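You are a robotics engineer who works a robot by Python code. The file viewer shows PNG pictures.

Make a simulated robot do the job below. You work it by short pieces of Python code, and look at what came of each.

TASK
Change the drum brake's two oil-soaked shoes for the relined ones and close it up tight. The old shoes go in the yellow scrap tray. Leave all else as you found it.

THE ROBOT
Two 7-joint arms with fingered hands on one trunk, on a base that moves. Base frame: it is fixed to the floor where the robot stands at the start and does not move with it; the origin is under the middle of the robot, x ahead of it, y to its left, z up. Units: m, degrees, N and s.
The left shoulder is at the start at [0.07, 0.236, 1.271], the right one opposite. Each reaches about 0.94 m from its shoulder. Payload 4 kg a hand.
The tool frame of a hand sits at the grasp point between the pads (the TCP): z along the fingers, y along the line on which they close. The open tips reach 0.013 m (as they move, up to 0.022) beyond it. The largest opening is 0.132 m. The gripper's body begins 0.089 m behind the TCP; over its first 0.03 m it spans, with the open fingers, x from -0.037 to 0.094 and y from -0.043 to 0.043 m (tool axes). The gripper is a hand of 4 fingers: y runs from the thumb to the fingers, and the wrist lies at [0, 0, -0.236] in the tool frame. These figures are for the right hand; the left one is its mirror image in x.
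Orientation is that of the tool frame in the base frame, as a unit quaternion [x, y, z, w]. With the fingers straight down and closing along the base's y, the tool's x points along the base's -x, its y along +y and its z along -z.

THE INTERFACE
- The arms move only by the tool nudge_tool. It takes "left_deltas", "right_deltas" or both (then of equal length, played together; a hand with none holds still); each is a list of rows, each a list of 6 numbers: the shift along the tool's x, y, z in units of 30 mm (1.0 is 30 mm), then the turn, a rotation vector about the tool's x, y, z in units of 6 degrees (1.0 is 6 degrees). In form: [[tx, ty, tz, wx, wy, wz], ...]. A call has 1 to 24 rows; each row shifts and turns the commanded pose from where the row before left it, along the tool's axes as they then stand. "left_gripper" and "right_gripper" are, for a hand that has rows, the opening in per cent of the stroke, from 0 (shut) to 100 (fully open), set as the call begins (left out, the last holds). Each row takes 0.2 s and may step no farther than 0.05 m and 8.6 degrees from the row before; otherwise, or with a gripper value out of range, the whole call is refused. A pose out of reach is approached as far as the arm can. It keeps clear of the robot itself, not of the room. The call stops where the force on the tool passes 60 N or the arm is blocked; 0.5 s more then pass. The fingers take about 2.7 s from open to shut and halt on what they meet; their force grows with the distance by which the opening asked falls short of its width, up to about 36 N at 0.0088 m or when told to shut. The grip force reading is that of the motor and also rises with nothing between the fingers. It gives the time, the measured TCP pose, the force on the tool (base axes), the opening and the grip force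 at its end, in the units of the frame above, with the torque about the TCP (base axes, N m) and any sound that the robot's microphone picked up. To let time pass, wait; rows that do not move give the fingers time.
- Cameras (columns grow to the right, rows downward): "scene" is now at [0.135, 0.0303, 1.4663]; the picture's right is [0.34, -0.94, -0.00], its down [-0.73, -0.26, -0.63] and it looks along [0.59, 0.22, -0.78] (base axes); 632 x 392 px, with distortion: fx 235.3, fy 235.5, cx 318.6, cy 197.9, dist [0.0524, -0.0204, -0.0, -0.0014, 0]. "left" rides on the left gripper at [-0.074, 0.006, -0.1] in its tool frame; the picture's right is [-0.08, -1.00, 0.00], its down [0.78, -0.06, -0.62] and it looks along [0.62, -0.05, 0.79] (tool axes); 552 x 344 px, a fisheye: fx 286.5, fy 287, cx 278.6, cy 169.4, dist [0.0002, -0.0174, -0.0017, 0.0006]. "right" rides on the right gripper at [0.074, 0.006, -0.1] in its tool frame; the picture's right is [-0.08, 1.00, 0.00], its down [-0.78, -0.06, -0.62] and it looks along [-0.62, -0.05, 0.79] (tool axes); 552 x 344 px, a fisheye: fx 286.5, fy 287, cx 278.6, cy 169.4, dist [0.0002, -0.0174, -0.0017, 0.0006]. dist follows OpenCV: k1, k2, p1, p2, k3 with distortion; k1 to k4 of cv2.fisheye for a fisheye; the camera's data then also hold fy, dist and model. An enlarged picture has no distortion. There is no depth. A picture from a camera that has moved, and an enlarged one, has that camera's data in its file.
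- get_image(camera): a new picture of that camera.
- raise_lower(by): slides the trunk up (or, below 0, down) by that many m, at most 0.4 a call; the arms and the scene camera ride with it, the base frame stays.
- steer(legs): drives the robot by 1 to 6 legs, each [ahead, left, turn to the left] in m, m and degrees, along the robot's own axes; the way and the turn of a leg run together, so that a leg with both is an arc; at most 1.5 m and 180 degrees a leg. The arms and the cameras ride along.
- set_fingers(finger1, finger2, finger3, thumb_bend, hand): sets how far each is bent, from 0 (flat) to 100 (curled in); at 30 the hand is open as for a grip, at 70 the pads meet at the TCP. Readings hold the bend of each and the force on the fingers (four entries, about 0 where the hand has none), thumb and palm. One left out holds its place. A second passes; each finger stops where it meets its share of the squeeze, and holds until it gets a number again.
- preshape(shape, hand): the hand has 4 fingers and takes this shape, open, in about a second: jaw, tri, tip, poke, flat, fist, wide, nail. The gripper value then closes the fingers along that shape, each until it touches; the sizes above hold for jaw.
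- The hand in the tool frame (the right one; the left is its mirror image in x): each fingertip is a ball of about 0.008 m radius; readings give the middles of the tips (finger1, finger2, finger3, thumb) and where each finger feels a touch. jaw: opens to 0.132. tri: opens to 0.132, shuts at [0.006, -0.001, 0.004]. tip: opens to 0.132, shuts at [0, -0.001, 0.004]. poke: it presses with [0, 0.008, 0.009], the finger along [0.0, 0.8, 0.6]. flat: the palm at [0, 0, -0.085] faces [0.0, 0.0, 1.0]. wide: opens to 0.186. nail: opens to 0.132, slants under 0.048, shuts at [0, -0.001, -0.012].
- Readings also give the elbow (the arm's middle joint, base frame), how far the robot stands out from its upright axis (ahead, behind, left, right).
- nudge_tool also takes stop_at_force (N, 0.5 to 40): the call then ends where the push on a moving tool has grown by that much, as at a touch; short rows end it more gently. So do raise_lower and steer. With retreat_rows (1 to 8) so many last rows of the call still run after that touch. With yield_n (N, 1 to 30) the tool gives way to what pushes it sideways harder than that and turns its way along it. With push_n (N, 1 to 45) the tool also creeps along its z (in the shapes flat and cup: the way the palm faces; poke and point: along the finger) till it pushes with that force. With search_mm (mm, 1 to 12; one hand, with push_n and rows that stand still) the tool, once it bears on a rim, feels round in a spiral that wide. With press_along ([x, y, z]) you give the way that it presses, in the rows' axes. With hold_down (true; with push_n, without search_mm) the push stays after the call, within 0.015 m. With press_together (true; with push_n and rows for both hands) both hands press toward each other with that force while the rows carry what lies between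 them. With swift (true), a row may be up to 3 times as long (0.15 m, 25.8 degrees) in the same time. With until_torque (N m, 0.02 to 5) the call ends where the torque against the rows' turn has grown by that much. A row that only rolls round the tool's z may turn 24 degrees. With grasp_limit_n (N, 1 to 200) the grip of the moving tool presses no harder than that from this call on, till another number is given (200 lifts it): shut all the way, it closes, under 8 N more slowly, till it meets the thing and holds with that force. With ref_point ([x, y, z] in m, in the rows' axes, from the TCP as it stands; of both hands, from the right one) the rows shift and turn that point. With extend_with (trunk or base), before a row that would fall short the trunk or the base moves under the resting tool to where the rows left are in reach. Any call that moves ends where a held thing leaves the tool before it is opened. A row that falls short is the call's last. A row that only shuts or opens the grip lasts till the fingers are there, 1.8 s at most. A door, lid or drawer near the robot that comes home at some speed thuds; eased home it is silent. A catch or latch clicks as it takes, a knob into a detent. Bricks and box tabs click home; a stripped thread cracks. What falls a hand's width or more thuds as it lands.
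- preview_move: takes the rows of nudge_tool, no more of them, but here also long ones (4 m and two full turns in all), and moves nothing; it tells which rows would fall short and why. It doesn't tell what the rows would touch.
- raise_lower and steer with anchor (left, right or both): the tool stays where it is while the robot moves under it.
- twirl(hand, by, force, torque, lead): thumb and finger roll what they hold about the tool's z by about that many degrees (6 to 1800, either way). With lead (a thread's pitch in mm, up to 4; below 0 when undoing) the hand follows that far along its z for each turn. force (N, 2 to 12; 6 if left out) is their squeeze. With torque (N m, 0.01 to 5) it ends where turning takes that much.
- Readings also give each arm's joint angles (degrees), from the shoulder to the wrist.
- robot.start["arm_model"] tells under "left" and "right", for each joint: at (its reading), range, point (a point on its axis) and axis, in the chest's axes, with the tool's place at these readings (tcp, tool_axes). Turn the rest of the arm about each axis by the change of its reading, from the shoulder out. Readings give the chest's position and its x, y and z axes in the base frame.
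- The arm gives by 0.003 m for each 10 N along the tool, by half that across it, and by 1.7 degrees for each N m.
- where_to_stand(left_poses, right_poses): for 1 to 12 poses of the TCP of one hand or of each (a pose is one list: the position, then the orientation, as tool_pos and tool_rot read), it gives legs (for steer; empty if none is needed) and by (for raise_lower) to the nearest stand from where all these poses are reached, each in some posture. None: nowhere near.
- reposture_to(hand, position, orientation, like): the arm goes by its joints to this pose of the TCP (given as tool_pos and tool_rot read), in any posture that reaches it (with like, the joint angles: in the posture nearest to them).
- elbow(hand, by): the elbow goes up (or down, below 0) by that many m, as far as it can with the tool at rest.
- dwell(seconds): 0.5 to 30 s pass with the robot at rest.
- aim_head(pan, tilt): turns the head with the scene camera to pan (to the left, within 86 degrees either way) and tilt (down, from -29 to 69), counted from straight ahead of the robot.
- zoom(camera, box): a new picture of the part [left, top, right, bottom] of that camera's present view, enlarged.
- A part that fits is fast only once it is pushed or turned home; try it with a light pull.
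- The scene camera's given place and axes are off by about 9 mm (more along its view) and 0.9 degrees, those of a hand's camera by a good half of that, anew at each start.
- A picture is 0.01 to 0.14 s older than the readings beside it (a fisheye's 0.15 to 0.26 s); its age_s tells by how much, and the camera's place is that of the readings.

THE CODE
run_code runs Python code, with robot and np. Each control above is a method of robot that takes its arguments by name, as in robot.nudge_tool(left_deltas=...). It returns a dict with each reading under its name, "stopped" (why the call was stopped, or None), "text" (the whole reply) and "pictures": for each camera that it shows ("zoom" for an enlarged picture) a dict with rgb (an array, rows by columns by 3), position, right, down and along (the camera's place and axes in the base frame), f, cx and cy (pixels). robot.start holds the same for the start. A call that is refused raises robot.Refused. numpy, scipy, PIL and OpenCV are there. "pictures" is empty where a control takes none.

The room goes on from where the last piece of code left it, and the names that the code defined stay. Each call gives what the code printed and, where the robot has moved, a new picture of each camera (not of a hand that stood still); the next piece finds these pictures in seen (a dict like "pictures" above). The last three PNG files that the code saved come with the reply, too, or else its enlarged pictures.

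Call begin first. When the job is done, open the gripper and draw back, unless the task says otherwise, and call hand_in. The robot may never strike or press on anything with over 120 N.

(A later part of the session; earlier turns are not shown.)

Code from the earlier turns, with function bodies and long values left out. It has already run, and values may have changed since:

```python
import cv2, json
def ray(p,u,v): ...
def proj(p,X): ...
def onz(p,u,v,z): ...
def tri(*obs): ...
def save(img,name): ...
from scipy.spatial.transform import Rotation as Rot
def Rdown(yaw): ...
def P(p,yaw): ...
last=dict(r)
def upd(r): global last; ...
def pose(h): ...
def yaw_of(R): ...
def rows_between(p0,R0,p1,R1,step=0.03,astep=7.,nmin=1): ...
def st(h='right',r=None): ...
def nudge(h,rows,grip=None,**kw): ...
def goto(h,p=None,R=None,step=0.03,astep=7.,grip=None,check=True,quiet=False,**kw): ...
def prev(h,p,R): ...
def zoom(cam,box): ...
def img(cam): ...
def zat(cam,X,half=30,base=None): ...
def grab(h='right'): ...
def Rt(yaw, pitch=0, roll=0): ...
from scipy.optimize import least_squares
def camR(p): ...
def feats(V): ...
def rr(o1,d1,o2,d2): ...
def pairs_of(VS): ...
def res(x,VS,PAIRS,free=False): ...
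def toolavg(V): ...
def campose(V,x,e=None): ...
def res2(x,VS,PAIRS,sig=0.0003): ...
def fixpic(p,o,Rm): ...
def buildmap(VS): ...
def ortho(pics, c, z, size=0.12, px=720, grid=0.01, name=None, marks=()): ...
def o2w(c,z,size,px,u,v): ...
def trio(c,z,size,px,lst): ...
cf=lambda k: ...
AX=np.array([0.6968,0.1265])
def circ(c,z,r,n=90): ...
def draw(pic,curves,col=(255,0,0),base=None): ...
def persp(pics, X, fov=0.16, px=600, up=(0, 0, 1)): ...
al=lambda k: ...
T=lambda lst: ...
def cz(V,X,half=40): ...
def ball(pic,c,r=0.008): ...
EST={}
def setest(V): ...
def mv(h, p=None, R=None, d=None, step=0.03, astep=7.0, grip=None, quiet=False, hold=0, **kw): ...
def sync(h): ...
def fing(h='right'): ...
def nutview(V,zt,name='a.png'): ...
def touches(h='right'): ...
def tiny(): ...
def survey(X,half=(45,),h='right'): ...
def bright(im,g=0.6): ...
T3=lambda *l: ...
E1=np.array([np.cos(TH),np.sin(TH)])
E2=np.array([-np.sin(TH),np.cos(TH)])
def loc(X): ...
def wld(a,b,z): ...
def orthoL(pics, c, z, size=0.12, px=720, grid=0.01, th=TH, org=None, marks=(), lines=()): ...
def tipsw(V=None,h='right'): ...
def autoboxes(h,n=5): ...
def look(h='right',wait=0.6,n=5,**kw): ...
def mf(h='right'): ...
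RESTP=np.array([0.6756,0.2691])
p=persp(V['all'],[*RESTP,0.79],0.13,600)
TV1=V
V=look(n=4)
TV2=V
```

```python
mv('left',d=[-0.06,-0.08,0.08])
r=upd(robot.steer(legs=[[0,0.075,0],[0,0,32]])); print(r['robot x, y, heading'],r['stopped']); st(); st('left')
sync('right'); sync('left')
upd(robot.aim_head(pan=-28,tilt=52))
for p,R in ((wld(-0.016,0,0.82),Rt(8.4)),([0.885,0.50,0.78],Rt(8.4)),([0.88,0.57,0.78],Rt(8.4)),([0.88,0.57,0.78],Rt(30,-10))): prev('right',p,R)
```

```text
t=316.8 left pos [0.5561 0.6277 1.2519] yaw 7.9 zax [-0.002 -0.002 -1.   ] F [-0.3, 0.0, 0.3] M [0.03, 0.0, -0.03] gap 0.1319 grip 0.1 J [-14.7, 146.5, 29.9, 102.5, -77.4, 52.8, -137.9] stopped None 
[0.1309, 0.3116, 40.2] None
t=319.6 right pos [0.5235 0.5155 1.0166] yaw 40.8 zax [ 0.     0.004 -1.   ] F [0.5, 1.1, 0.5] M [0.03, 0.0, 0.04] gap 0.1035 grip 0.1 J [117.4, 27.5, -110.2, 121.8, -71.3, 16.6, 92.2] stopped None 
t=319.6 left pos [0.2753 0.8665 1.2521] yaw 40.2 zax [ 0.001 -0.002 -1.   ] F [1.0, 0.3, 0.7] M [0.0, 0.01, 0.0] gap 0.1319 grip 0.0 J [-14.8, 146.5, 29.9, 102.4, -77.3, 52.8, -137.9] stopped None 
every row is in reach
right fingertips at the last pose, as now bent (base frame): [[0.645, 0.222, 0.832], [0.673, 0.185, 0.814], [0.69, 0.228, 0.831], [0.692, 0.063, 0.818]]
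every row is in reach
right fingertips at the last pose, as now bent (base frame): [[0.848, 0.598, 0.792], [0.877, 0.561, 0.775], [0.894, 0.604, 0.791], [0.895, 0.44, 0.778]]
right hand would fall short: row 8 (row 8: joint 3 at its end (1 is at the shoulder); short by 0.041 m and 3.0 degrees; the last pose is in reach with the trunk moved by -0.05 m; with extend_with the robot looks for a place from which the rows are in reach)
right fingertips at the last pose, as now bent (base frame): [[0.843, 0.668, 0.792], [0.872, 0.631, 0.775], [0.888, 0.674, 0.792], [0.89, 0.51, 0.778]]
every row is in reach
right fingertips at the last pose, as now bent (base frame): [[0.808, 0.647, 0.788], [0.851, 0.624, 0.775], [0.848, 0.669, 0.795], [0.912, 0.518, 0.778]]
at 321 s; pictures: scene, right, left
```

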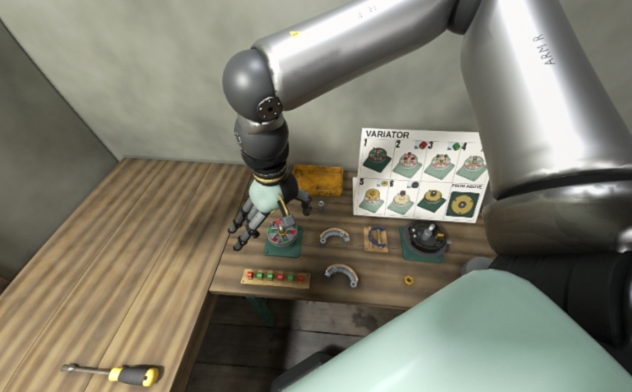

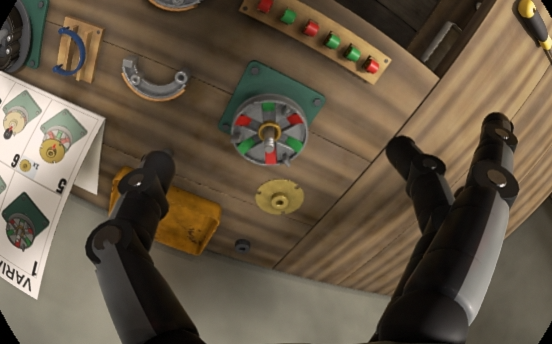

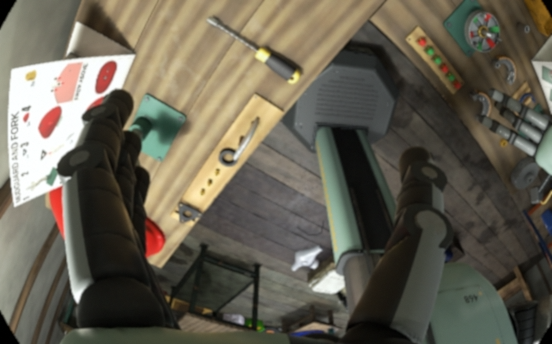

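```python
mv('right',[0.62,0.25,0.98],8.4)
mv('right',wld(-0.0155,0.001,0.91),8.4,grip=80)
V=look(); setest(V)
mv('right',wld(-0.0155,0.001,0.85),8.4,step=0.012,stop_at_force=4)
V=survey(wld(-0.015,0,0.82)); fing(); print([loc(t) for t in tipsw(V)])
p=persp(V['all'],wld(-0.015,0,0.825),0.16,800); save(bright(draw(p,[ball(p,t) for t in tipsw(V)]+[circ(AX,0.8692,0.005),circ(wld(-0.0103,0.0386,0),0.8216,0.0085)])),'a.png')
```

```text
t=323.9 right pos [0.6197 0.251  0.9824] yaw 8.6 zax [-0.002  0.002 -1.   ] F [0.1, -0.9, 0.2] M [0.0, 0.01, 0.03] gap 0.1035 grip 0.0 J [142.4, 79.1, -140.8, 139.2, -84.0, 6.4, 88.0] stopped None 
!! off by 0.1464
t=324.6 right pos [0.6259 0.2433 0.9765] yaw 8.6 zax [-0.002  0.002 -1.   ] F [-0.5, -0.2, -0.3] M [0.04, 0.01, 0.02] gap 0.1035 grip 0.0 J [146.1, 80.5, -145.7, 138.3, -84.0, 5.2, 85.6] stopped None 
look right inl 1704 tool [0.6253 0.2436 0.9764] yaw 8.50 zax [-0.0022  0.0015 -1.    ] corr mm [-0.1077 -0.301  -0.1867]
!! off by 0.1805
t=325.7 right pos [0.6257 0.2427 0.9752] yaw 8.6 zax [-0.002  0.002 -1.   ] F [0.3, -0.4, 0.8] M [-0.06, 0.0, 0.02] gap 0.1035 grip 0.0 J [146.1, 80.8, -145.7, 138.2, -84.1, 5.1, 85.4] stopped None 
look right inl 1682 tool [0.6257 0.2429 0.9755] yaw 8.49 zax [-0.0024  0.0017 -1.    ] corr mm [-0.0999 -0.2014  0.0212]
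tips [[0.0226, 0.1021, -0.0123], [0.0003, 0.0609, 0.0064], [-0.0233, 0.1009, -0.011], [0.0003, -0.0615, 0.0033]] ff [0.1, 0.0, 0.0, 0.0, 0.1, 0.1] gap 0.1035 grip 0.0 bend [1.0, 38.0, 2.0, 39.0]
[array([-0.0761,  0.2276,  0.9868]), array([-0.0537,  0.1865,  0.968 ]), array([-0.0302,  0.2265,  0.9854]), array([-0.0535,  0.0641,  0.9708])]
at 326 s; pictures: scene, right, a.png
```

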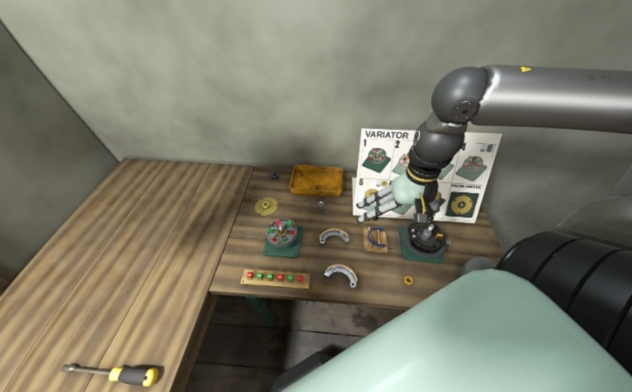

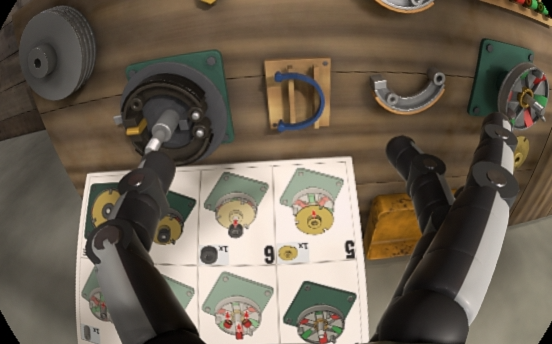

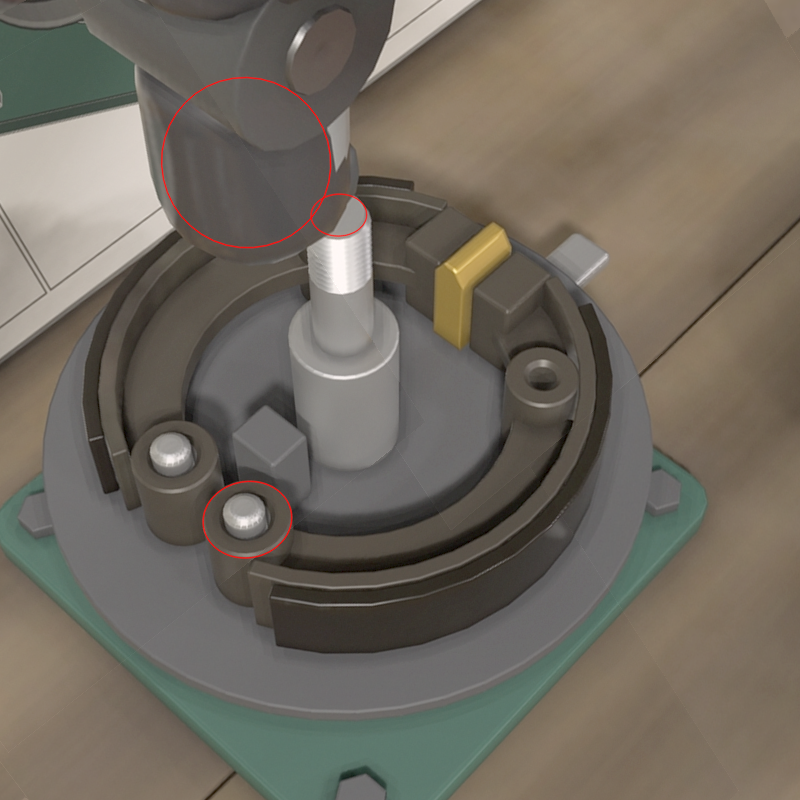

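```python
AM=robot.start['arm_model']
def fk(h,q):
    m=AM[h]; Rm=np.eye(3); t=np.zeros(3)
    for i in range(7):
        a=np.array(m['axis'][i]);a/=np.linalg.norm(a);p=np.array(m['point'][i])
        Ri=cv2.Rodrigues(a*np.radians(q[i]-m['at'][i]))[0]
        t=t+Rm@(p-Ri@p); Rm=Rm@Ri
    return Rm@np.array(m['tcp'])+t, Rm@np.array(m['tool_axes']).T
def chest(): return np.array(last['chest position']),np.array(last['chest axes']).T
p,Rm=fk('right',last['right_joint angles']); cp,cR=chest(); print(cp+cR@p,last['right_tool_pos'],(cR@Rm).round(3))
def ik(h,p,R,ch=None,q0=None,tries=1):
    cp,cR=ch or chest(); pl=cR.T@(np.array(p)-cp); Rl=cR.T@R.as_matrix()
    rg=np.array(AM[h]['range']); mid=rg.mean(1); hw=(rg[:,1]-rg[:,0])/2
    def f(q):
        pp,RR=fk(h,q); mg=hw-abs(q-mid)
        return np.r_[(pp-pl)*1000,np.degrees(cv2.Rodrigues(RR@Rl.T)[0].ravel())*5,np.maximum(0,35-mg)**2*0.0005]
    out=[]
    for k in range(tries):
        qq=np.array(q0 if q0 is not None else [100,30,-120,100,-60,5,60],float) if k==0 else mid+hw*np.random.uniform(-.8,.8,7)
        s=least_squares(f,np.clip(qq,rg[:,0]+1,rg[:,1]-1),bounds=(rg[:,0],rg[:,1]),max_nfev=60)
        out.append((round(float(np.linalg.norm(s.fun[:6])),1),round(float((hw-abs(s.x-mid)).min())),s.x.round()))
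    return out[0] if tries==1 else out
def chat(x,y,hd,z): 
    Rz=Rot.from_euler('z',hd,degrees=True).as_matrix(); return np.array([x,y,z])+Rz@[0.005,0.002,0],Rz
targets=[(wld(-0.0155,0,0.91),Rt(8.4)),(wld(-0.0155,0,0.82),Rt(8.4)),([0.875,0.51,0.78],Rt(8.4)),([0.91,0.515,0.78],Rt(8.4)),([0.91,0.515,0.86],Rt(8.4))]
for stand in [(0.131,0.312,40,1.27),(0.131,0.312,40,1.35),(0.131,0.312,40,1.2),(0.131,0.312,28,1.27),(0.131,0.312,28,1.18)]:
    print(stand)
    for p,R in targets: print('  ',ik('right',p,R,chat(*stand)))
tiny()
```

```text
[0.6244 0.2386 0.9773] [0.6257, 0.2428, 0.9752] [[-0.989 -0.148  0.001]
 [-0.148  0.989  0.005]
 [-0.002  0.005 -1.   ]]
(0.131, 0.312, 40, 1.27)
   (0.0, 0, array([  97.,  101., -105.,  123.,  -84.,   -6.,   53.]))
   (0.0, 18, array([  98.,   96., -124.,  116.,  -66.,  -12.,   49.]))
   (0.0, 1, array([  78.,    9., -146.,   19.,  -49.,   46.,   66.]))
   (21.2, 0, array([  77.,   10., -147.,   16.,  -45.,   47.,   67.]))
   (9.7, 0, array([  86.,   10., -147.,   20.,  -55.,   50.,   61.]))
(0.131, 0.312, 40, 1.35)
   (0.0, 15, array([  99.,   97., -124.,  117.,  -69.,  -12.,   49.]))
   (0.0, 23, array([  80.,   87., -124.,  107.,  -47.,  -13.,   47.]))
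   (19.2, 0, array([  69.,    8., -147.,   14.,  -39.,   43.,   72.]))
   (41.2, 0, array([  70.,    9., -147.,   13.,  -36.,   42.,   72.]))
   (21.2, 0, array([  77.,   10., -147.,   16.,  -45.,   47.,   67.]))
(0.131, 0.312, 40, 1.2)
   (82.7, 0, array([ 138.,   84., -147.,  117.,  -84.,    2.,   62.]))
   (0.0, 0, array([ 112.,  102., -121.,  121.,  -84.,   -9.,   52.]))
   (0.0, 17, array([  87.,   15., -130.,   28.,  -65.,   34.,   54.]))
   (10.7, 0, array([  85.,   10., -147.,   19.,  -54.,   49.,   61.]))
   (6.3, 0, array([  93.,   11., -147.,   23.,  -63.,   52.,   56.]))
(0.131, 0.312, 28, 1.27)
   (0.0, 9, array([ 116.,   78., -130.,  118.,  -75.,   -1.,   57.]))
   (0.0, 22, array([  97.,   74., -125.,  111.,  -62.,   -8.,   54.]))
   (34.0, 0, array([  78.,   -4., -147.,   17.,  -46.,   44.,   68.]))
   (56.1, 0, array([  78.,   -2., -147.,   16.,  -43.,   43.,   68.]))
   (43.1, 0, array([  86.,   -3., -147.,   19.,  -50.,   47.,   65.]))
(0.131, 0.312, 28, 1.18)
   (0.0, 0, array([ 146.,   74., -147.,  121.,  -82.,   10.,   60.]))
   (0.0, 9, array([ 116.,   78., -130.,  118.,  -75.,   -1.,   57.]))
   (20.2, 0, array([  87.,   -4., -147.,   21.,  -54.,   49.,   64.]))
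   (42.0, 0, array([  87.,   -3., -147.,   19.,  -51.,   48.,   64.]))
   (37.5, 0, array([  95.,   -2., -147.,   23.,  -57.,   51.,   61.]))
at 326 s; pictures: none, as the robot has not moved
```

```python
_mv=mv
def mv(h,p=None,R=None,d=None,**kw):
    p0,R0=EST[h]; tgt=np.array(p0 if p is None else p,float)+(0 if d is None else np.array(d,float))
    r=_mv(h,p,R,d,**kw)
    if not r['stopped'] and 'push_n' not in kw and np.linalg.norm(pose(h)[0]-tgt)>0.009: raise RuntimeError('fell short: '+r['text'][-300:])
    if r['stopped'] and 'stop_at_force' not in kw and 'until_torque' not in kw: raise RuntimeError('stopped: '+str(r['stopped']))
    return r
def trunk(by,anchor=None):
    r=upd(robot.raise_lower(by=by,**({'anchor':anchor} if anchor else {}))); sync('right'); sync('left'); st(); print('chest',r['chest position']); return r
trunk(0.11)
mv('right',[0.64,0.22,0.96],8.4)
mv('right',wld(-0.0155,0.001,0.91),8.4,grip=80)
V=look(); setest(V)
mv('right',wld(-0.0155,0.001,0.85),8.4,step=0.012,stop_at_force=4)
V=survey(wld(-0.015,0,0.82)); fing(); print([loc(t) for t in tipsw(V)])
p=persp(V['all'],wld(-0.015,0,0.825),0.16,800); save(bright(draw(p,[ball(p,t) for t in tipsw(V)]+[circ(AX,0.8692,0.005),circ(wld(-0.0103,0.0386,0),0.8216,0.0085)])),'a.png')
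```

```text
t=328.2 right pos [0.6261 0.2424 1.0851] yaw 8.6 zax [-0.002  0.002 -1.   ] F [0.0, -0.1, 0.4] M [-0.01, 0.03, 0.02] gap 0.1035 grip 0.0 J [147.9, 80.3, -147.7, 138.3, -83.7, 5.4, 85.5] stopped None 
chest [0.1316, 0.3143, 1.3778]
t=331.9 right pos [0.6402 0.2194 0.9584] yaw 8.5 zax [ 0.004 -0.002 -1.   ] F [-0.4, -0.1, -0.5] M [0.03, -0.04, 0.02] gap 0.1035 grip 0.1 J [111.0, 83.9, -134.4, 128.1, -69.8, -12.9, 72.9] stopped None 
t=333.2 right pos [0.6837 0.1242 0.9107] yaw 8.5 zax [ 0.002 -0.002 -1.   ] F [0.3, -0.4, -0.4] M [0.01, -0.04, 0.0] gap 0.1035 grip 0.0 J [99.9, 96.0, -129.6, 114.8, -62.9, -13.2, 47.7] stopped None 
look right inl 1069 tool [0.6813 0.125  0.9119] yaw 8.51 zax [ 0.0042 -0.0009 -1.    ] corr mm [-0.9275  0.5504  0.1897]
t=337.4 right pos [0.6825 0.1255 0.8499] yaw 8.5 zax [ 0.004 -0.002 -1.   ] F [-0.5, 0.8, -0.6] M [0.02, 0.0, -0.01] gap 0.1035 grip 0.1 J [91.4, 87.5, -135.7, 108.1, -47.0, -12.8, 47.4] stopped None 
look right inl 679 tool [0.6824 0.1259 0.8495] yaw 8.47 zax [ 0.0038 -0.0015 -1.    ] corr mm [0.021  0.9323 0.0325]
tips [[0.0226, 0.1021, -0.0123], [0.0003, 0.0609, 0.0064], [-0.0233, 0.1009, -0.011], [0.0003, -0.0615, 0.0033]] ff [0.1, 0.0, 0.0, 0.0, 0.1, 0.1] gap 0.1035 grip 0.1 bend [1.0, 38.0, 2.0, 39.0]
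[array([-0.0371,  0.1036,  0.8603]), array([-0.0147,  0.0624,  0.8418]), array([0.0088, 0.1024, 0.8592]), array([-0.0145, -0.06  ,  0.8452])]
at 338 s; pictures: scene, right, left, a.png
```

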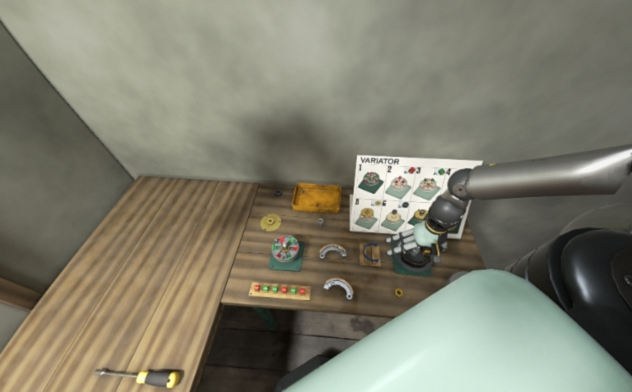

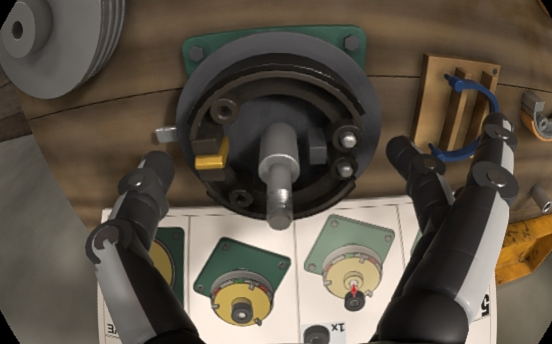

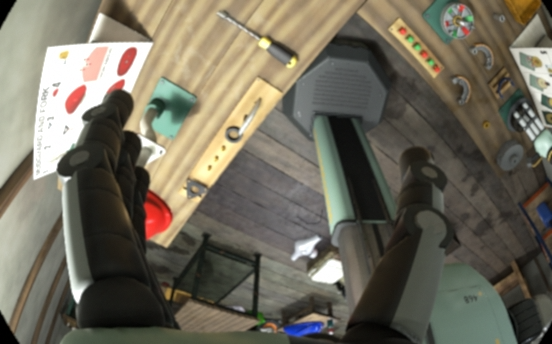

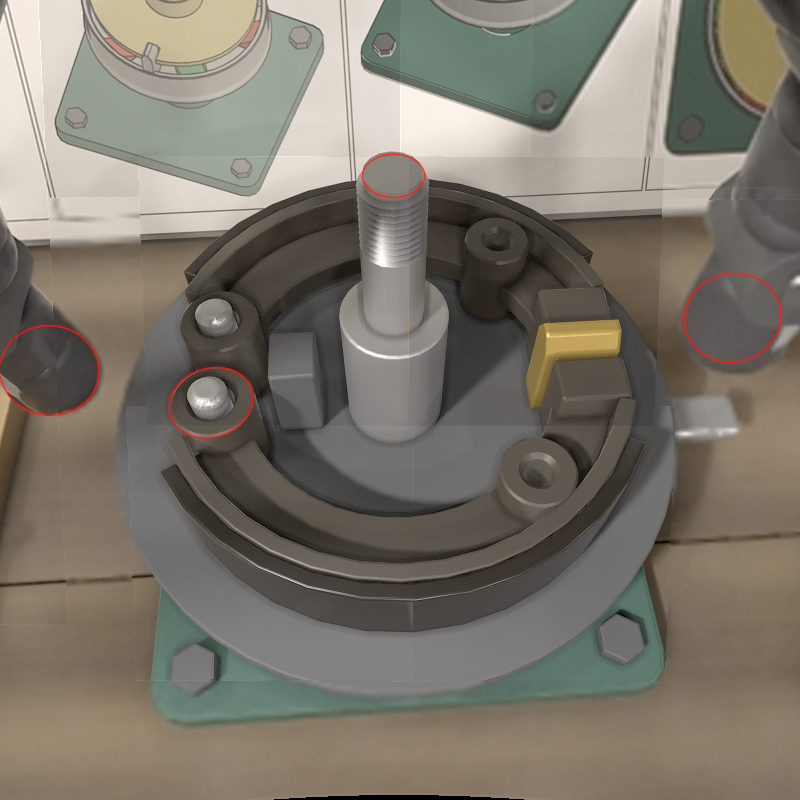

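```python
r=mv('right',wld(-0.0153,0.0,0.8205),8.4,step=0.003,stop_at_force=3); touches()
assert not r['stopped']
mv('right',grip=0,hold=12,grasp_limit_n=20); fing(); touches()
V=survey(wld(-0.015,0,0.82)); fing(); touches(); st(); print([loc(t) for t in tipsw(V)]); G1=V
p=persp(V['all'],wld(-0.015,0,0.82),0.16,800); save(bright(p['rgb']),'a.png')
```

```text
t=340.3 right pos [0.6834 0.1242 0.82  ] yaw 8.0 zax [-0.004 -0.002 -1.   ] F [0.1, 0.0, 0.0] M [0.02, 0.0, -0.01] gap 0.1035 grip 0.0 J [79.2, 84.3, -128.0, 104.6, -42.5, -11.9, 47.5] stopped None 
{}
t=344.3 right pos [0.6831 0.1243 0.82  ] yaw 8.0 zax [-0.006 -0.002 -1.   ] F [-0.3, 1.7, 0.1] M [0.04, 0.01, 0.03] gap 0.0944 grip 20.3 J [79.2, 84.4, -128.0, 104.6, -42.4, -11.9, 47.4] stopped None 
tips [[0.0239, 0.0888, -0.0012], [0.0001, 0.051, 0.0047], [-0.023, 0.0773, 0.0045], [-0.0001, -0.0548, 0.0045]] ff [0.1, 20.7, 0.0, 0.0, 18.4, 0.1] gap 0.0944 grip 20.3 bend [15.0, 44.0, 27.0, 40.0]
{'right_touch': [None, [-0.0002, 0.0461, 0.0045], None, [0.0008, -0.0494, 0.0037]]}
look right inl 370 tool [0.6817 0.1249 0.8208] yaw 8.15 zax [-0.0047 -0.0013 -1.    ] corr mm [-1.3155  0.5827  0.5271]
tips [[0.0239, 0.0888, -0.0012], [0.0001, 0.051, 0.0047], [-0.023, 0.0773, 0.0045], [-0.0001, -0.0548, 0.0045]] ff [0.1, 20.8, 0.1, 0.0, 18.5, 0.0] gap 0.0944 grip 19.8 bend [15.0, 44.0, 27.0, 40.0]
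{'right_touch': [None, [0.0, 0.0462, 0.0047], None, [0.001, -0.0489, 0.0034]]}
t=344.9 right pos [0.6831 0.1242 0.82  ] yaw 8.0 zax [-0.006 -0.002 -1.   ] F [-0.4, 0.7, -0.2] M [0.07, -0.01, -0.01] gap 0.0944 grip 19.8 J [79.2, 84.4, -128.0, 104.6, -42.4, -11.9, 47.4] stopped None 
[array([-0.0387,  0.0895,  0.8208]), array([-0.0151,  0.0516,  0.8148]), array([0.0081, 0.0778, 0.8149]), array([-0.0154, -0.0542,  0.8151])]
at 345 s; pictures: scene, right, a.png
```

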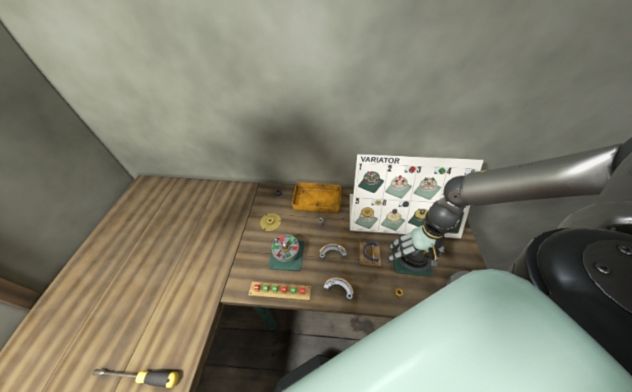

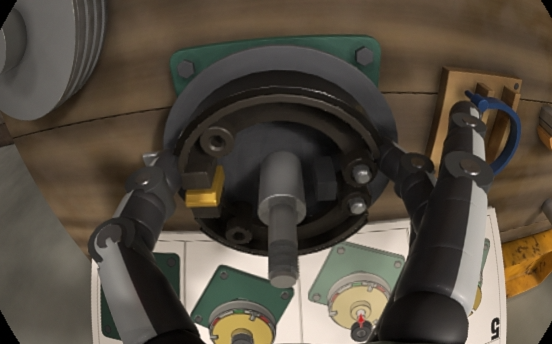

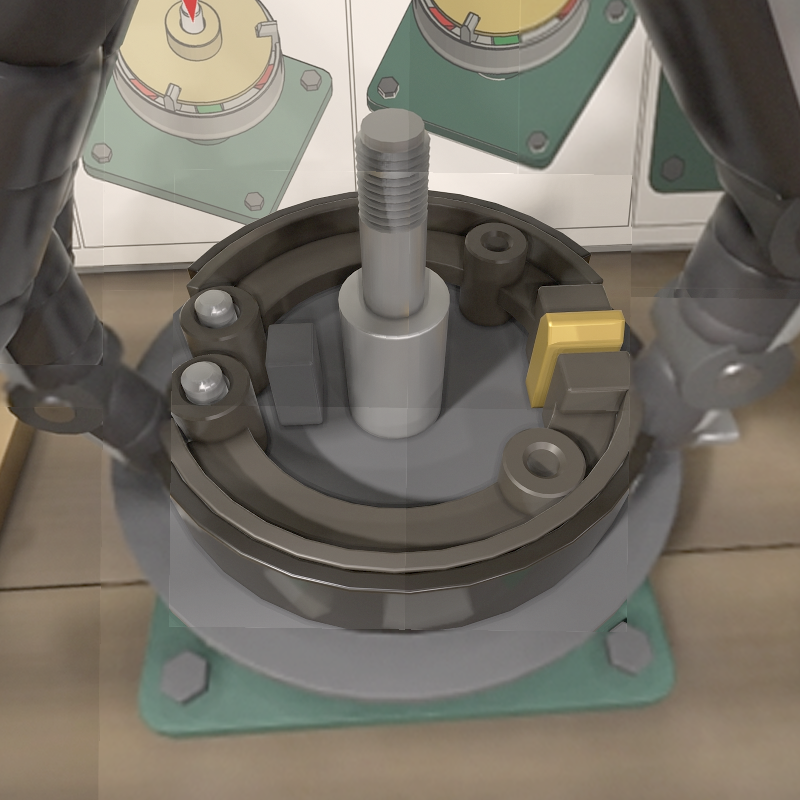

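```python
mv('right',d=[0,0.0004,0],quiet=True)
for k in range(6):
    r=mv('right',d=[0,0,0.005],step=0.002,hold=3,quiet=True); print(k,r['right_tool_pos'],mf(),r['right_moment'],r['right_finger_gap'],r.get('sound'),r['stopped'])
    if abs(mf()).max()>6 or r['stopped']: break
fing(); touches()
V=survey(wld(-0.015,0,0.835)); G2=V
p=persp(V['all'],wld(-0.015,0,0.835),0.16,800); save(bright(p['rgb']),'a.png')
```

```text
0 [0.6829, 0.1253, 0.8237] [-0.12  0.24 -0.85] [0.01, 0.03, 0.02] 0.0944 None None
1 [0.6815, 0.1238, 0.8296] [-0.48  0.85 -0.89] [-0.04, -0.02, 0.03] 0.094 None None
2 [0.6826, 0.1247, 0.8357] [-1.05  0.98 -1.23] [0.0, 0.01, 0.0] 0.094 None None
3 [0.6819, 0.1239, 0.839] [-0.59  0.83 -1.28] [0.02, 0.0, 0.03] 0.0939 None None
4 [0.6811, 0.1233, 0.8466] [-0.32  0.16 -1.  ] [0.03, -0.04, 0.01] 0.0939 None None
5 [0.6826, 0.1239, 0.8508] [ 0.18 -0.2  -0.84] [0.01, 0.0, -0.02] 0.0939 None None
tips [[0.0239, 0.0888, -0.0012], [0.0001, 0.05, 0.0052], [-0.023, 0.0773, 0.0045], [-0.0001, -0.0548, 0.0045]] ff [0.1, 21.2, 0.0, 0.0, 18.8, 0.0] gap 0.0939 grip 19.9 bend [15.0, 44.0, 27.0, 40.0]
{'right_touch': [None, [-0.0001, 0.0457, 0.0047], None, [0.0007, -0.0492, 0.0042]]}
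look right inl 734 tool [0.682  0.1236 0.8509] yaw 8.14 zax [-0.0043 -0.0019 -1.    ] corr mm [-0.0747 -0.1376 -0.4203]
at 354 s; pictures: scene, right, a.png
```

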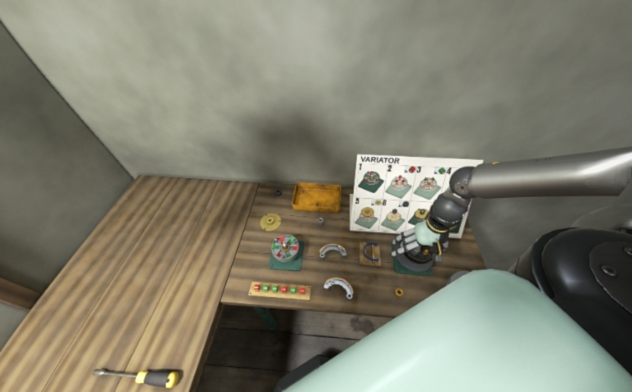

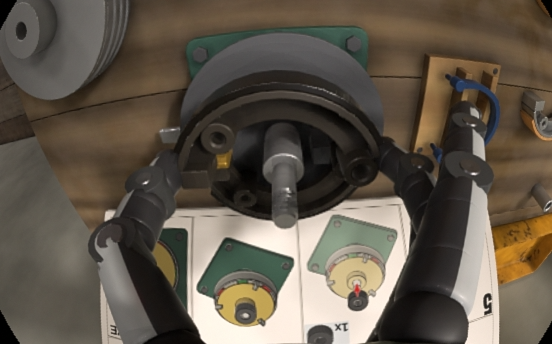

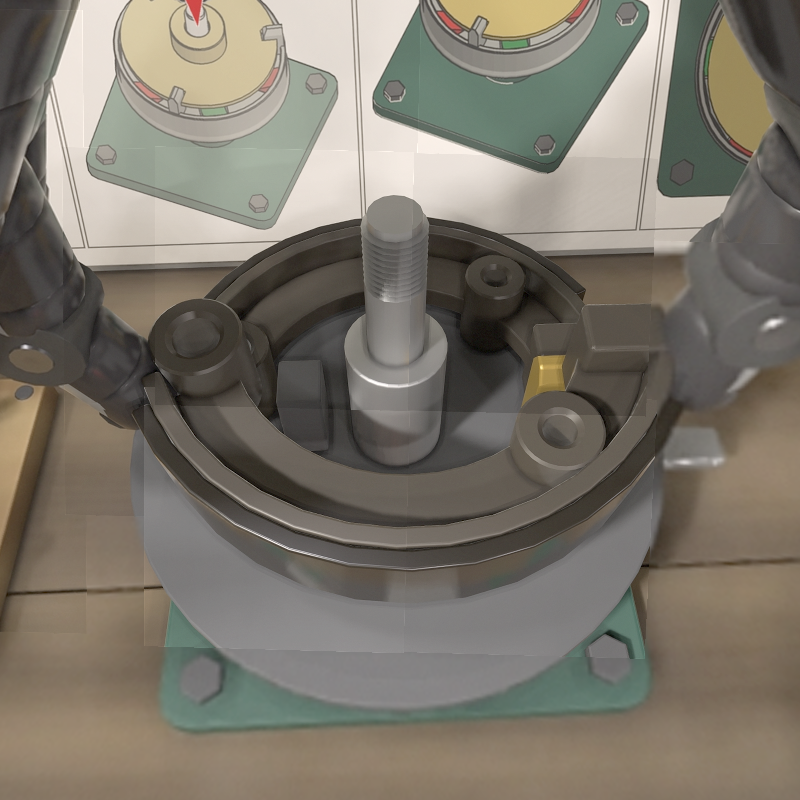

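```python
mv('right',d=[-0.005,0,0.075],step=0.012)
mv('right',[0.72,0.46,0.93],8.4,step=0.025)
trunk(-0.17,'right')
prev('right',[0.875,0.512,0.87],Rt(8.4,-6)); print(ik('right',[0.875,0.512,0.78],Rt(8.4,-6)),ik('right',[0.91,0.518,0.78],Rt(8.4,-12)))
mv('right',[0.80,0.50,0.89],8.4,step=0.02)
V=look(n=4); setest(V); TV3=V
TV3['all']+= [cz(V,[0.89,0.53,0.77],120)]
save(bright(np.hstack([ortho(v['all'],[0.89,0.53],0.79,0.26,600,0.02) for v in (TV2,TV3)]),0.8),'a.png')
```

```text
t=355.7 right pos [0.6765 0.1247 0.9268] yaw 8.0 zax [-0.004 -0.    -1.   ] F [-0.2, 0.0, -0.3] M [-0.02, -0.03, 0.01] gap 0.0939 grip 20.3 J [87.1, 97.0, -114.4, 117.5, -65.4, -11.8, 49.9] stopped None 
t=359.7 right pos [0.7212 0.4612 0.9294] yaw 8.6 zax [ 0.002  0.002 -1.   ] F [-0.7, -0.3, -1.1] M [0.03, -0.04, 0.07] gap 0.0938 grip 19.9 J [84.4, 42.5, -105.4, 88.9, -70.3, -4.0, 77.9] stopped None 
t=362.7 right pos [0.7211 0.4611 0.9297] yaw 8.6 zax [ 0.002  0.002 -1.   ] F [0.3, -0.5, -1.5] M [-0.02, 0.01, 0.0] gap 0.0938 grip 19.6 J [105.6, 44.8, -105.5, 97.6, -83.9, 10.1, 83.6] stopped None 
chest [0.1325, 0.3163, 1.2039]
every row is in reach
right fingertips at the last pose, as now bent (base frame): [[0.838, 0.597, 0.869], [0.867, 0.561, 0.865], [0.886, 0.592, 0.868], [0.882, 0.458, 0.866]]
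(0.0, 22, array([  90.,   23., -125.,   46.,  -61.,   18.,   62.])) (0.0, 22, array([  89.,   21., -125.,   41.,  -58.,   15.,   61.]))
t=364.8 right pos [0.7993 0.5001 0.8883] yaw 8.1 zax [-0.002  0.002 -1.   ] F [-1.0, 0.1, -1.1] M [0.01, -0.01, 0.02] gap 0.0938 grip 19.8 J [106.3, 32.5, -121.4, 73.7, -71.8, 19.3, 72.6] stopped None 
look right inl 104 tool [0.7981 0.5006 0.8894] yaw 8.14 zax [-0.0014  0.0021 -1.    ] corr mm [-1.5071  0.6594  0.3126]
at 365 s; pictures: scene, right, left, a.png
```

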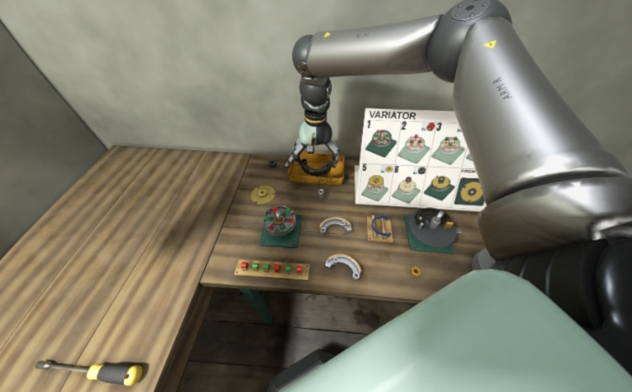

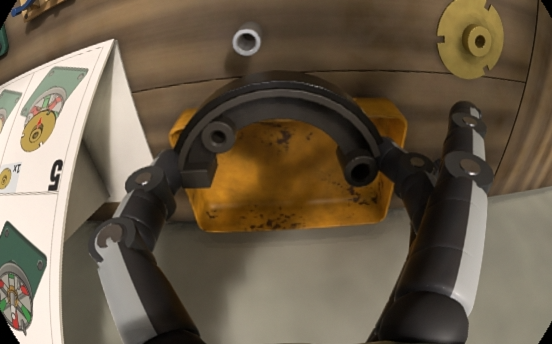

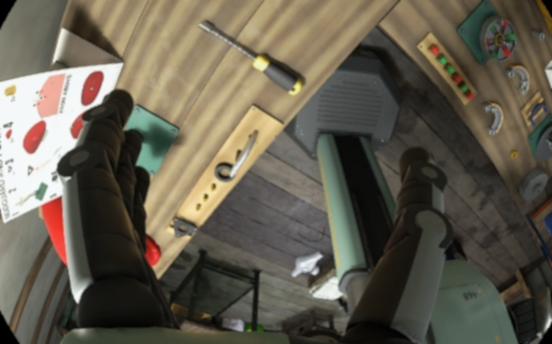

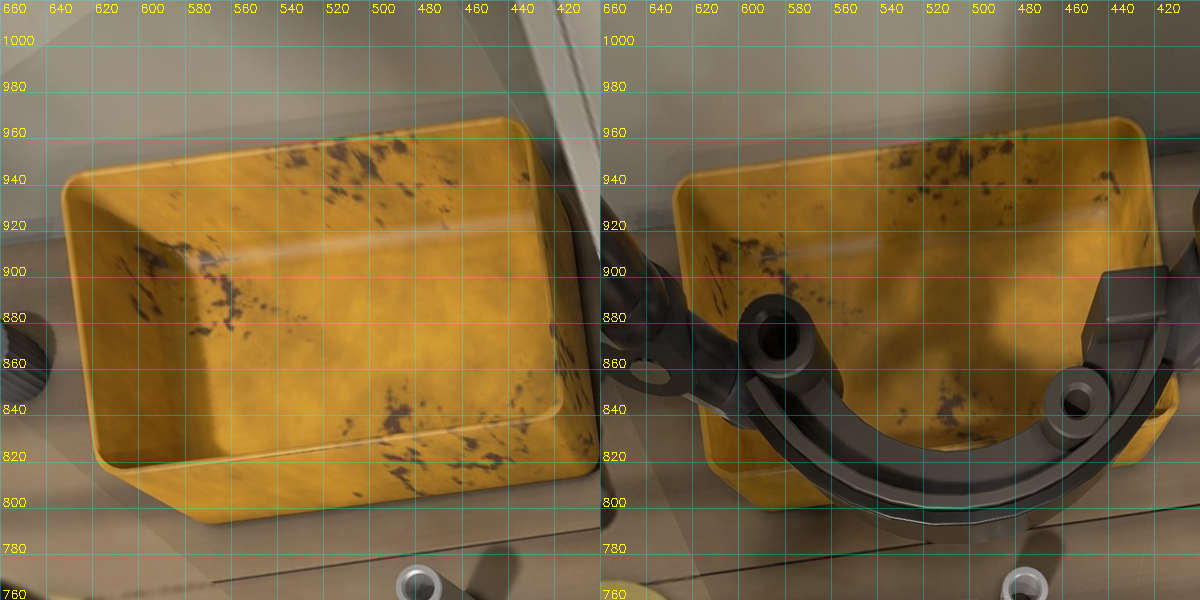

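```python
TC=np.array([0.8895,0.519])
tp=TC-0.012*E1-0.014*E2
mv('right',[*tp,0.86],Rt(8,-4),step=0.02)
V=look(n=3); setest(V)
r=mv('right',[*tp,0.80],Rt(8,-4),step=0.005,stop_at_force=2.5); touches()
if not r['stopped']: r=mv('right',[*tp,0.775],Rt(8,-4),step=0.0015,stop_at_force=2); fing(); touches()
tiny()
```

```text
t=366.9 right pos [0.8807 0.5024 0.8596] yaw 8.1 zax [ 0.068  0.007 -0.998] F [0.2, 0.4, -0.4] M [0.0, -0.02, 0.0] gap 0.0938 grip 20.3 J [100.2, 25.1, -126.7, 51.1, -67.3, 23.6, 60.9] stopped None 
look right inl 11 tool [0.8807 0.5038 0.8604] yaw 8.16 zax [ 0.0687  0.0094 -0.9976] corr mm [-0.155   0.1228 -0.0456]
t=371.1 right pos [0.879  0.5034 0.8003] yaw 8.1 zax [ 0.067  0.009 -0.998] F [-0.3, 0.2, -1.6] M [0.02, -0.04, 0.02] gap 0.0938 grip 20.2 J [93.6, 24.1, -126.0, 47.8, -62.9, 21.3, 61.2] stopped None 
{'right_touch': [None, [-0.0002, 0.046, 0.0051], None, [0.0011, -0.0491, 0.0041]]}
t=374.4 right pos [0.879  0.5023 0.7826] yaw 8.1 zax [ 0.066  0.009 -0.998] F [0.0, 0.7, 1.3] M [0.02, 0.05, -0.03] gap 0.094 grip 19.9 J [91.4, 23.6, -125.9, 46.1, -61.6, 21.2, 60.9] stopped stopped in row 14 (right hand): the force on the tool changed by as much as was asked; the commanded pose now lies on the row's line, as far along as the tool got 
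tips [[0.0239, 0.0888, -0.0012], [0.0001, 0.05, 0.0052], [-0.023, 0.0773, 0.0045], [-0.0001, -0.0548, 0.0045]] ff [0.1, 22.3, 0.0, 0.0, 18.5, 0.1] gap 0.094 grip 19.9 bend [15.0, 44.0, 27.0, 40.0]
{'right_touch': [None, [-0.0004, 0.046, 0.0053], None, [0.0014, -0.049, 0.0037]]}
at 374 s; pictures: scene, right
```

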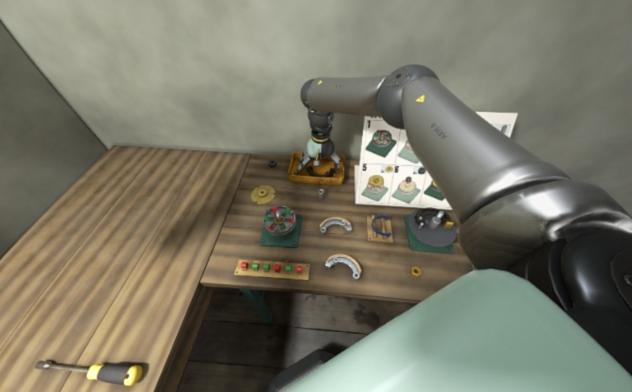

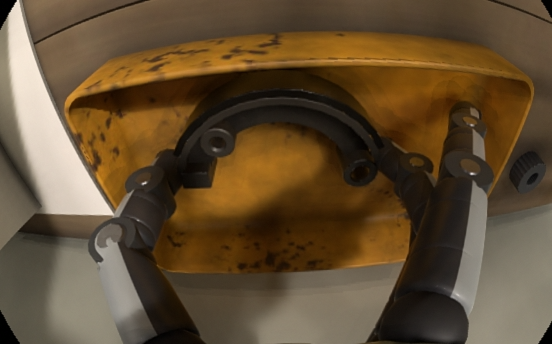

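```python
mv('right',grip=79,hold=8); fing(); touches()
mv('right',d=[0,0,0.08],step=0.008,stop_at_force=4)
mv('right',[0.74,0.46,0.91],8.4,step=0.025)
b=img('right'); save(b['rgb'],'b.png')
trunk(0.17,'right')
mv('right',[0.70,0.30,0.93],8.4)
mv('right',wld(0.0150,0.0,0.92),8.4,grip=81)
V=look(); setest(V)
mv('right',wld(0.0150,0.0,0.85),8.4,step=0.012,stop_at_force=4)
V=survey(wld(0.015,0,0.82)); fing(); print([loc(t) for t in tipsw(V)])
p=persp(V['all'],wld(0.01,0,0.825),0.16,800); save(bright(draw(p,[ball(p,t) for t in tipsw(V)]+[circ(AX,0.8692,0.005),circ(wld(0.0103,0.0386,0),0.8216,0.0085)])),'a.png')
```

```text
t=377.0 right pos [0.8792 0.5021 0.7826] yaw 8.1 zax [ 0.07   0.007 -0.998] F [0.9, 0.3, 0.6] M [0.01, 0.01, 0.03] gap 0.1045 grip 0.1 J [91.4, 23.6, -125.9, 46.1, -61.6, 21.1, 60.9] stopped None 
tips [[0.0235, 0.0991, -0.0092], [0.0003, 0.0603, 0.0067], [-0.0231, 0.1004, -0.0115], [-0.0001, -0.0603, 0.003]] ff [0.0, 0.0, 0.0, 0.0, 0.1, 0.0] gap 0.1045 grip 0.1 bend [4.0, 39.0, 2.0, 39.0]
{}
t=380.7 right pos [0.8782 0.502  0.8633] yaw 8.0 zax [ 0.07   0.007 -0.998] F [1.0, 0.8, 0.5] M [-0.03, 0.02, 0.0] gap 0.1045 grip 0.1 J [99.8, 26.2, -123.7, 51.9, -69.3, 21.2, 60.1] stopped None 
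t=382.6 right pos [0.7371 0.4598 0.9114] yaw 8.4 zax [ 0.006 -0.006 -1.   ] F [-0.1, -0.6, -0.1] M [0.02, 0.01, -0.01] gap 0.1045 grip 0.1 J [111.6, 42.1, -118.8, 95.4, -74.8, 14.0, 83.2] stopped None 
t=385.6 right pos [0.7365 0.4598 0.9095] yaw 8.4 zax [ 0.004 -0.006 -1.   ] F [0.0, 0.0, 0.3] M [0.01, -0.06, 0.02] gap 0.1045 grip 0.0 J [93.6, 37.5, -124.5, 86.1, -58.1, 4.6, 81.0] stopped None 
chest [0.1325, 0.317, 1.3711]
t=387.5 right pos [0.6995 0.2994 0.9297] yaw 8.3 zax [ 0.002  0.    -1.   ] F [0.2, -0.3, 0.4] M [0.03, 0.01, -0.02] gap 0.1045 grip 0.1 J [96.6, 66.6, -123.3, 111.2, -63.3, -7.3, 74.1] stopped None 
t=389.3 right pos [0.7132 0.1276 0.918 ] yaw 8.3 zax [ 0.002  0.002 -1.   ] F [0.6, -0.6, 0.1] M [0.0, 0.0, 0.01] gap 0.107 grip 0.0 J [96.0, 93.8, -122.6, 110.4, -64.7, -9.4, 46.5] stopped None 
look right inl 1084 tool [0.7113 0.1271 0.9189] yaw 8.28 zax [ 0.0017  0.0029 -1.    ] corr mm [-1.0487 -0.0372  0.6555]
t=393.9 right pos [0.712  0.1309 0.848 ] yaw 8.3 zax [ 0.  0. -1.] F [-0.8, -0.1, 0.6] M [-0.03, -0.02, 0.01] gap 0.107 grip 0.1 J [86.6, 85.4, -128.2, 103.3, -49.1, -9.1, 46.6] stopped None 
look right inl 684 tool [0.7122 0.1312 0.849 ] yaw 8.32 zax [-0.0006  0.0019 -1.    ] corr mm [-0.0386  0.5188  0.3766]
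tips [[0.0235, 0.0991, -0.0092], [0.0005, 0.0623, 0.0061], [-0.0231, 0.1004, -0.0115], [0.0, -0.0634, 0.0025]] ff [0.0, 0.1, 0.1, 0.0, 0.0, 0.0] gap 0.107 grip 0.1 bend [4.0, 38.0, 2.0, 38.0]
[array([-0.0075,  0.1015,  0.8572]), array([0.0155, 0.0647, 0.8418]), array([0.0391, 0.1028, 0.8595]), array([ 0.0158, -0.061 ,  0.8452])]
at 395 s; pictures: scene, right, left, b.png, a.png
```

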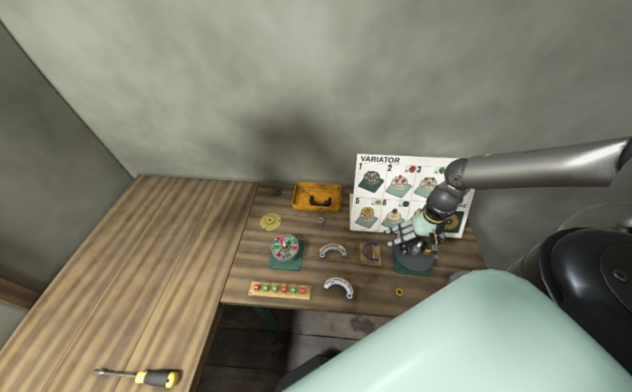

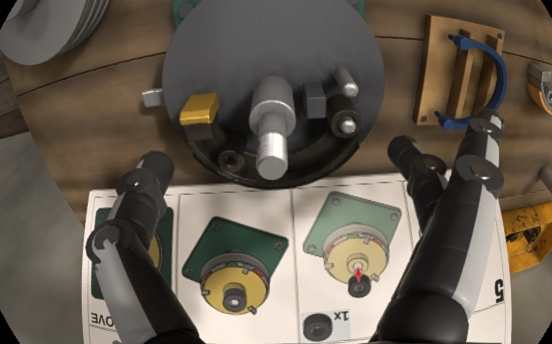

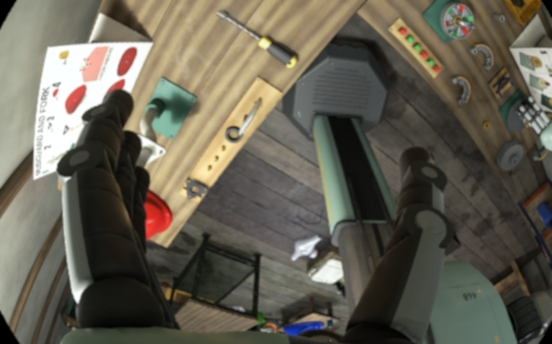

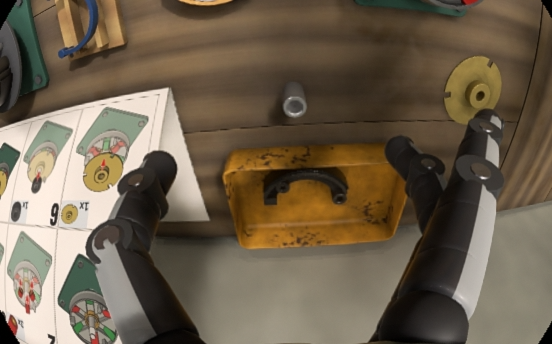

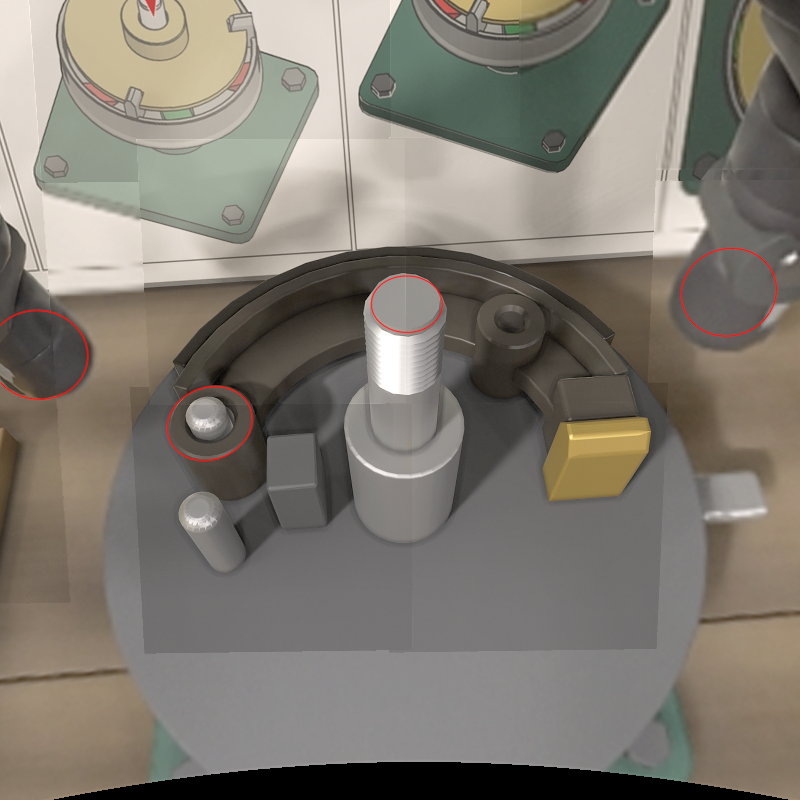

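```python
mv('right',wld(0.0152,0.0003,0.835),8.4,step=0.004,stop_at_force=3)
V=look(); setest(V)
r=mv('right',wld(0.0152,0.0003,0.8205),8.4,step=0.003,stop_at_force=3); touches()
assert not r['stopped']
mv('right',grip=0,hold=12,grasp_limit_n=20); fing(); touches()
V=survey(wld(0.015,0,0.82)); fing(); touches(); st(); print([loc(t) for t in tipsw(V)]); G3=V
p=persp(V['all'],wld(0.015,0,0.82),0.16,800); save(bright(p['rgb']),'a.png')
```

```text
t=395.7 right pos [0.7126 0.1284 0.836 ] yaw 8.4 zax [-0.002  0.002 -1.   ] F [0.0, 0.8, 0.4] M [0.01, -0.02, 0.04] gap 0.107 grip 0.1 J [84.6, 83.9, -128.9, 101.9, -46.4, -8.8, 46.5] stopped None 
look right inl 609 tool [0.7118 0.1295 0.8362] yaw 8.32 zax [-0.0009  0.0021 -1.    ] corr mm [-0.4768  0.9206 -0.17  ]
t=397.8 right pos [0.713  0.1276 0.821 ] yaw 8.4 zax [-0.002  0.002 -1.   ] F [-0.8, -0.3, 0.6] M [0.01, -0.03, -0.02] gap 0.107 grip 0.0 J [78.8, 82.5, -125.3, 99.9, -44.0, -8.5, 46.1] stopped None 
{}
t=401.6 right pos [0.713  0.1277 0.821 ] yaw 8.5 zax [-0.002  0.002 -1.   ] F [2.0, 0.6, -0.3] M [0.04, -0.01, 0.05] gap 0.0945 grip 20.2 J [78.7, 82.6, -125.3, 100.0, -43.9, -8.6, 46.0] stopped None 
tips [[0.0238, 0.0773, 0.0027], [0.0001, 0.0514, 0.0052], [-0.0228, 0.0825, 0.0021], [-0.0003, -0.0556, 0.0036]] ff [0.0, 20.8, 0.0, 0.0, 18.8, 0.0] gap 0.0945 grip 20.2 bend [26.0, 44.0, 22.0, 40.0]
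{'right_touch': [None, [-0.0001, 0.0471, 0.0052], None, [0.0007, -0.0479, 0.0041]]}
look right inl 444 tool [0.7122 0.1287 0.8209] yaw 8.42 zax [-0.0003  0.0031 -1.    ] corr mm [-0.8867  0.8293  0.1043]
tips [[0.0238, 0.0773, 0.0027], [0.0001, 0.0514, 0.0052], [-0.0228, 0.0825, 0.0021], [-0.0003, -0.0556, 0.0036]] ff [0.0, 20.9, 0.0, 0.1, 18.7, 0.0] gap 0.0945 grip 20.3 bend [26.0, 44.0, 22.0, 40.0]
{'right_touch': [None, [-0.0004, 0.0472, 0.0042], None, [0.0011, -0.0484, 0.0044]]}
t=402.2 right pos [0.7129 0.1277 0.821 ] yaw 8.5 zax [-0.002  0.002 -1.   ] F [2.0, 1.4, 0.2] M [0.05, 0.04, 0.07] gap 0.0945 grip 20.3 J [78.7, 82.6, -125.3, 100.0, -43.9, -8.6, 46.0] stopped None 
[array([-0.0083,  0.0772,  0.8173]), array([0.0154, 0.0513, 0.8147]), array([0.0383, 0.0824, 0.8179]), array([ 0.0159, -0.0557,  0.816 ])]
at 402 s; pictures: scene, right, a.png
```

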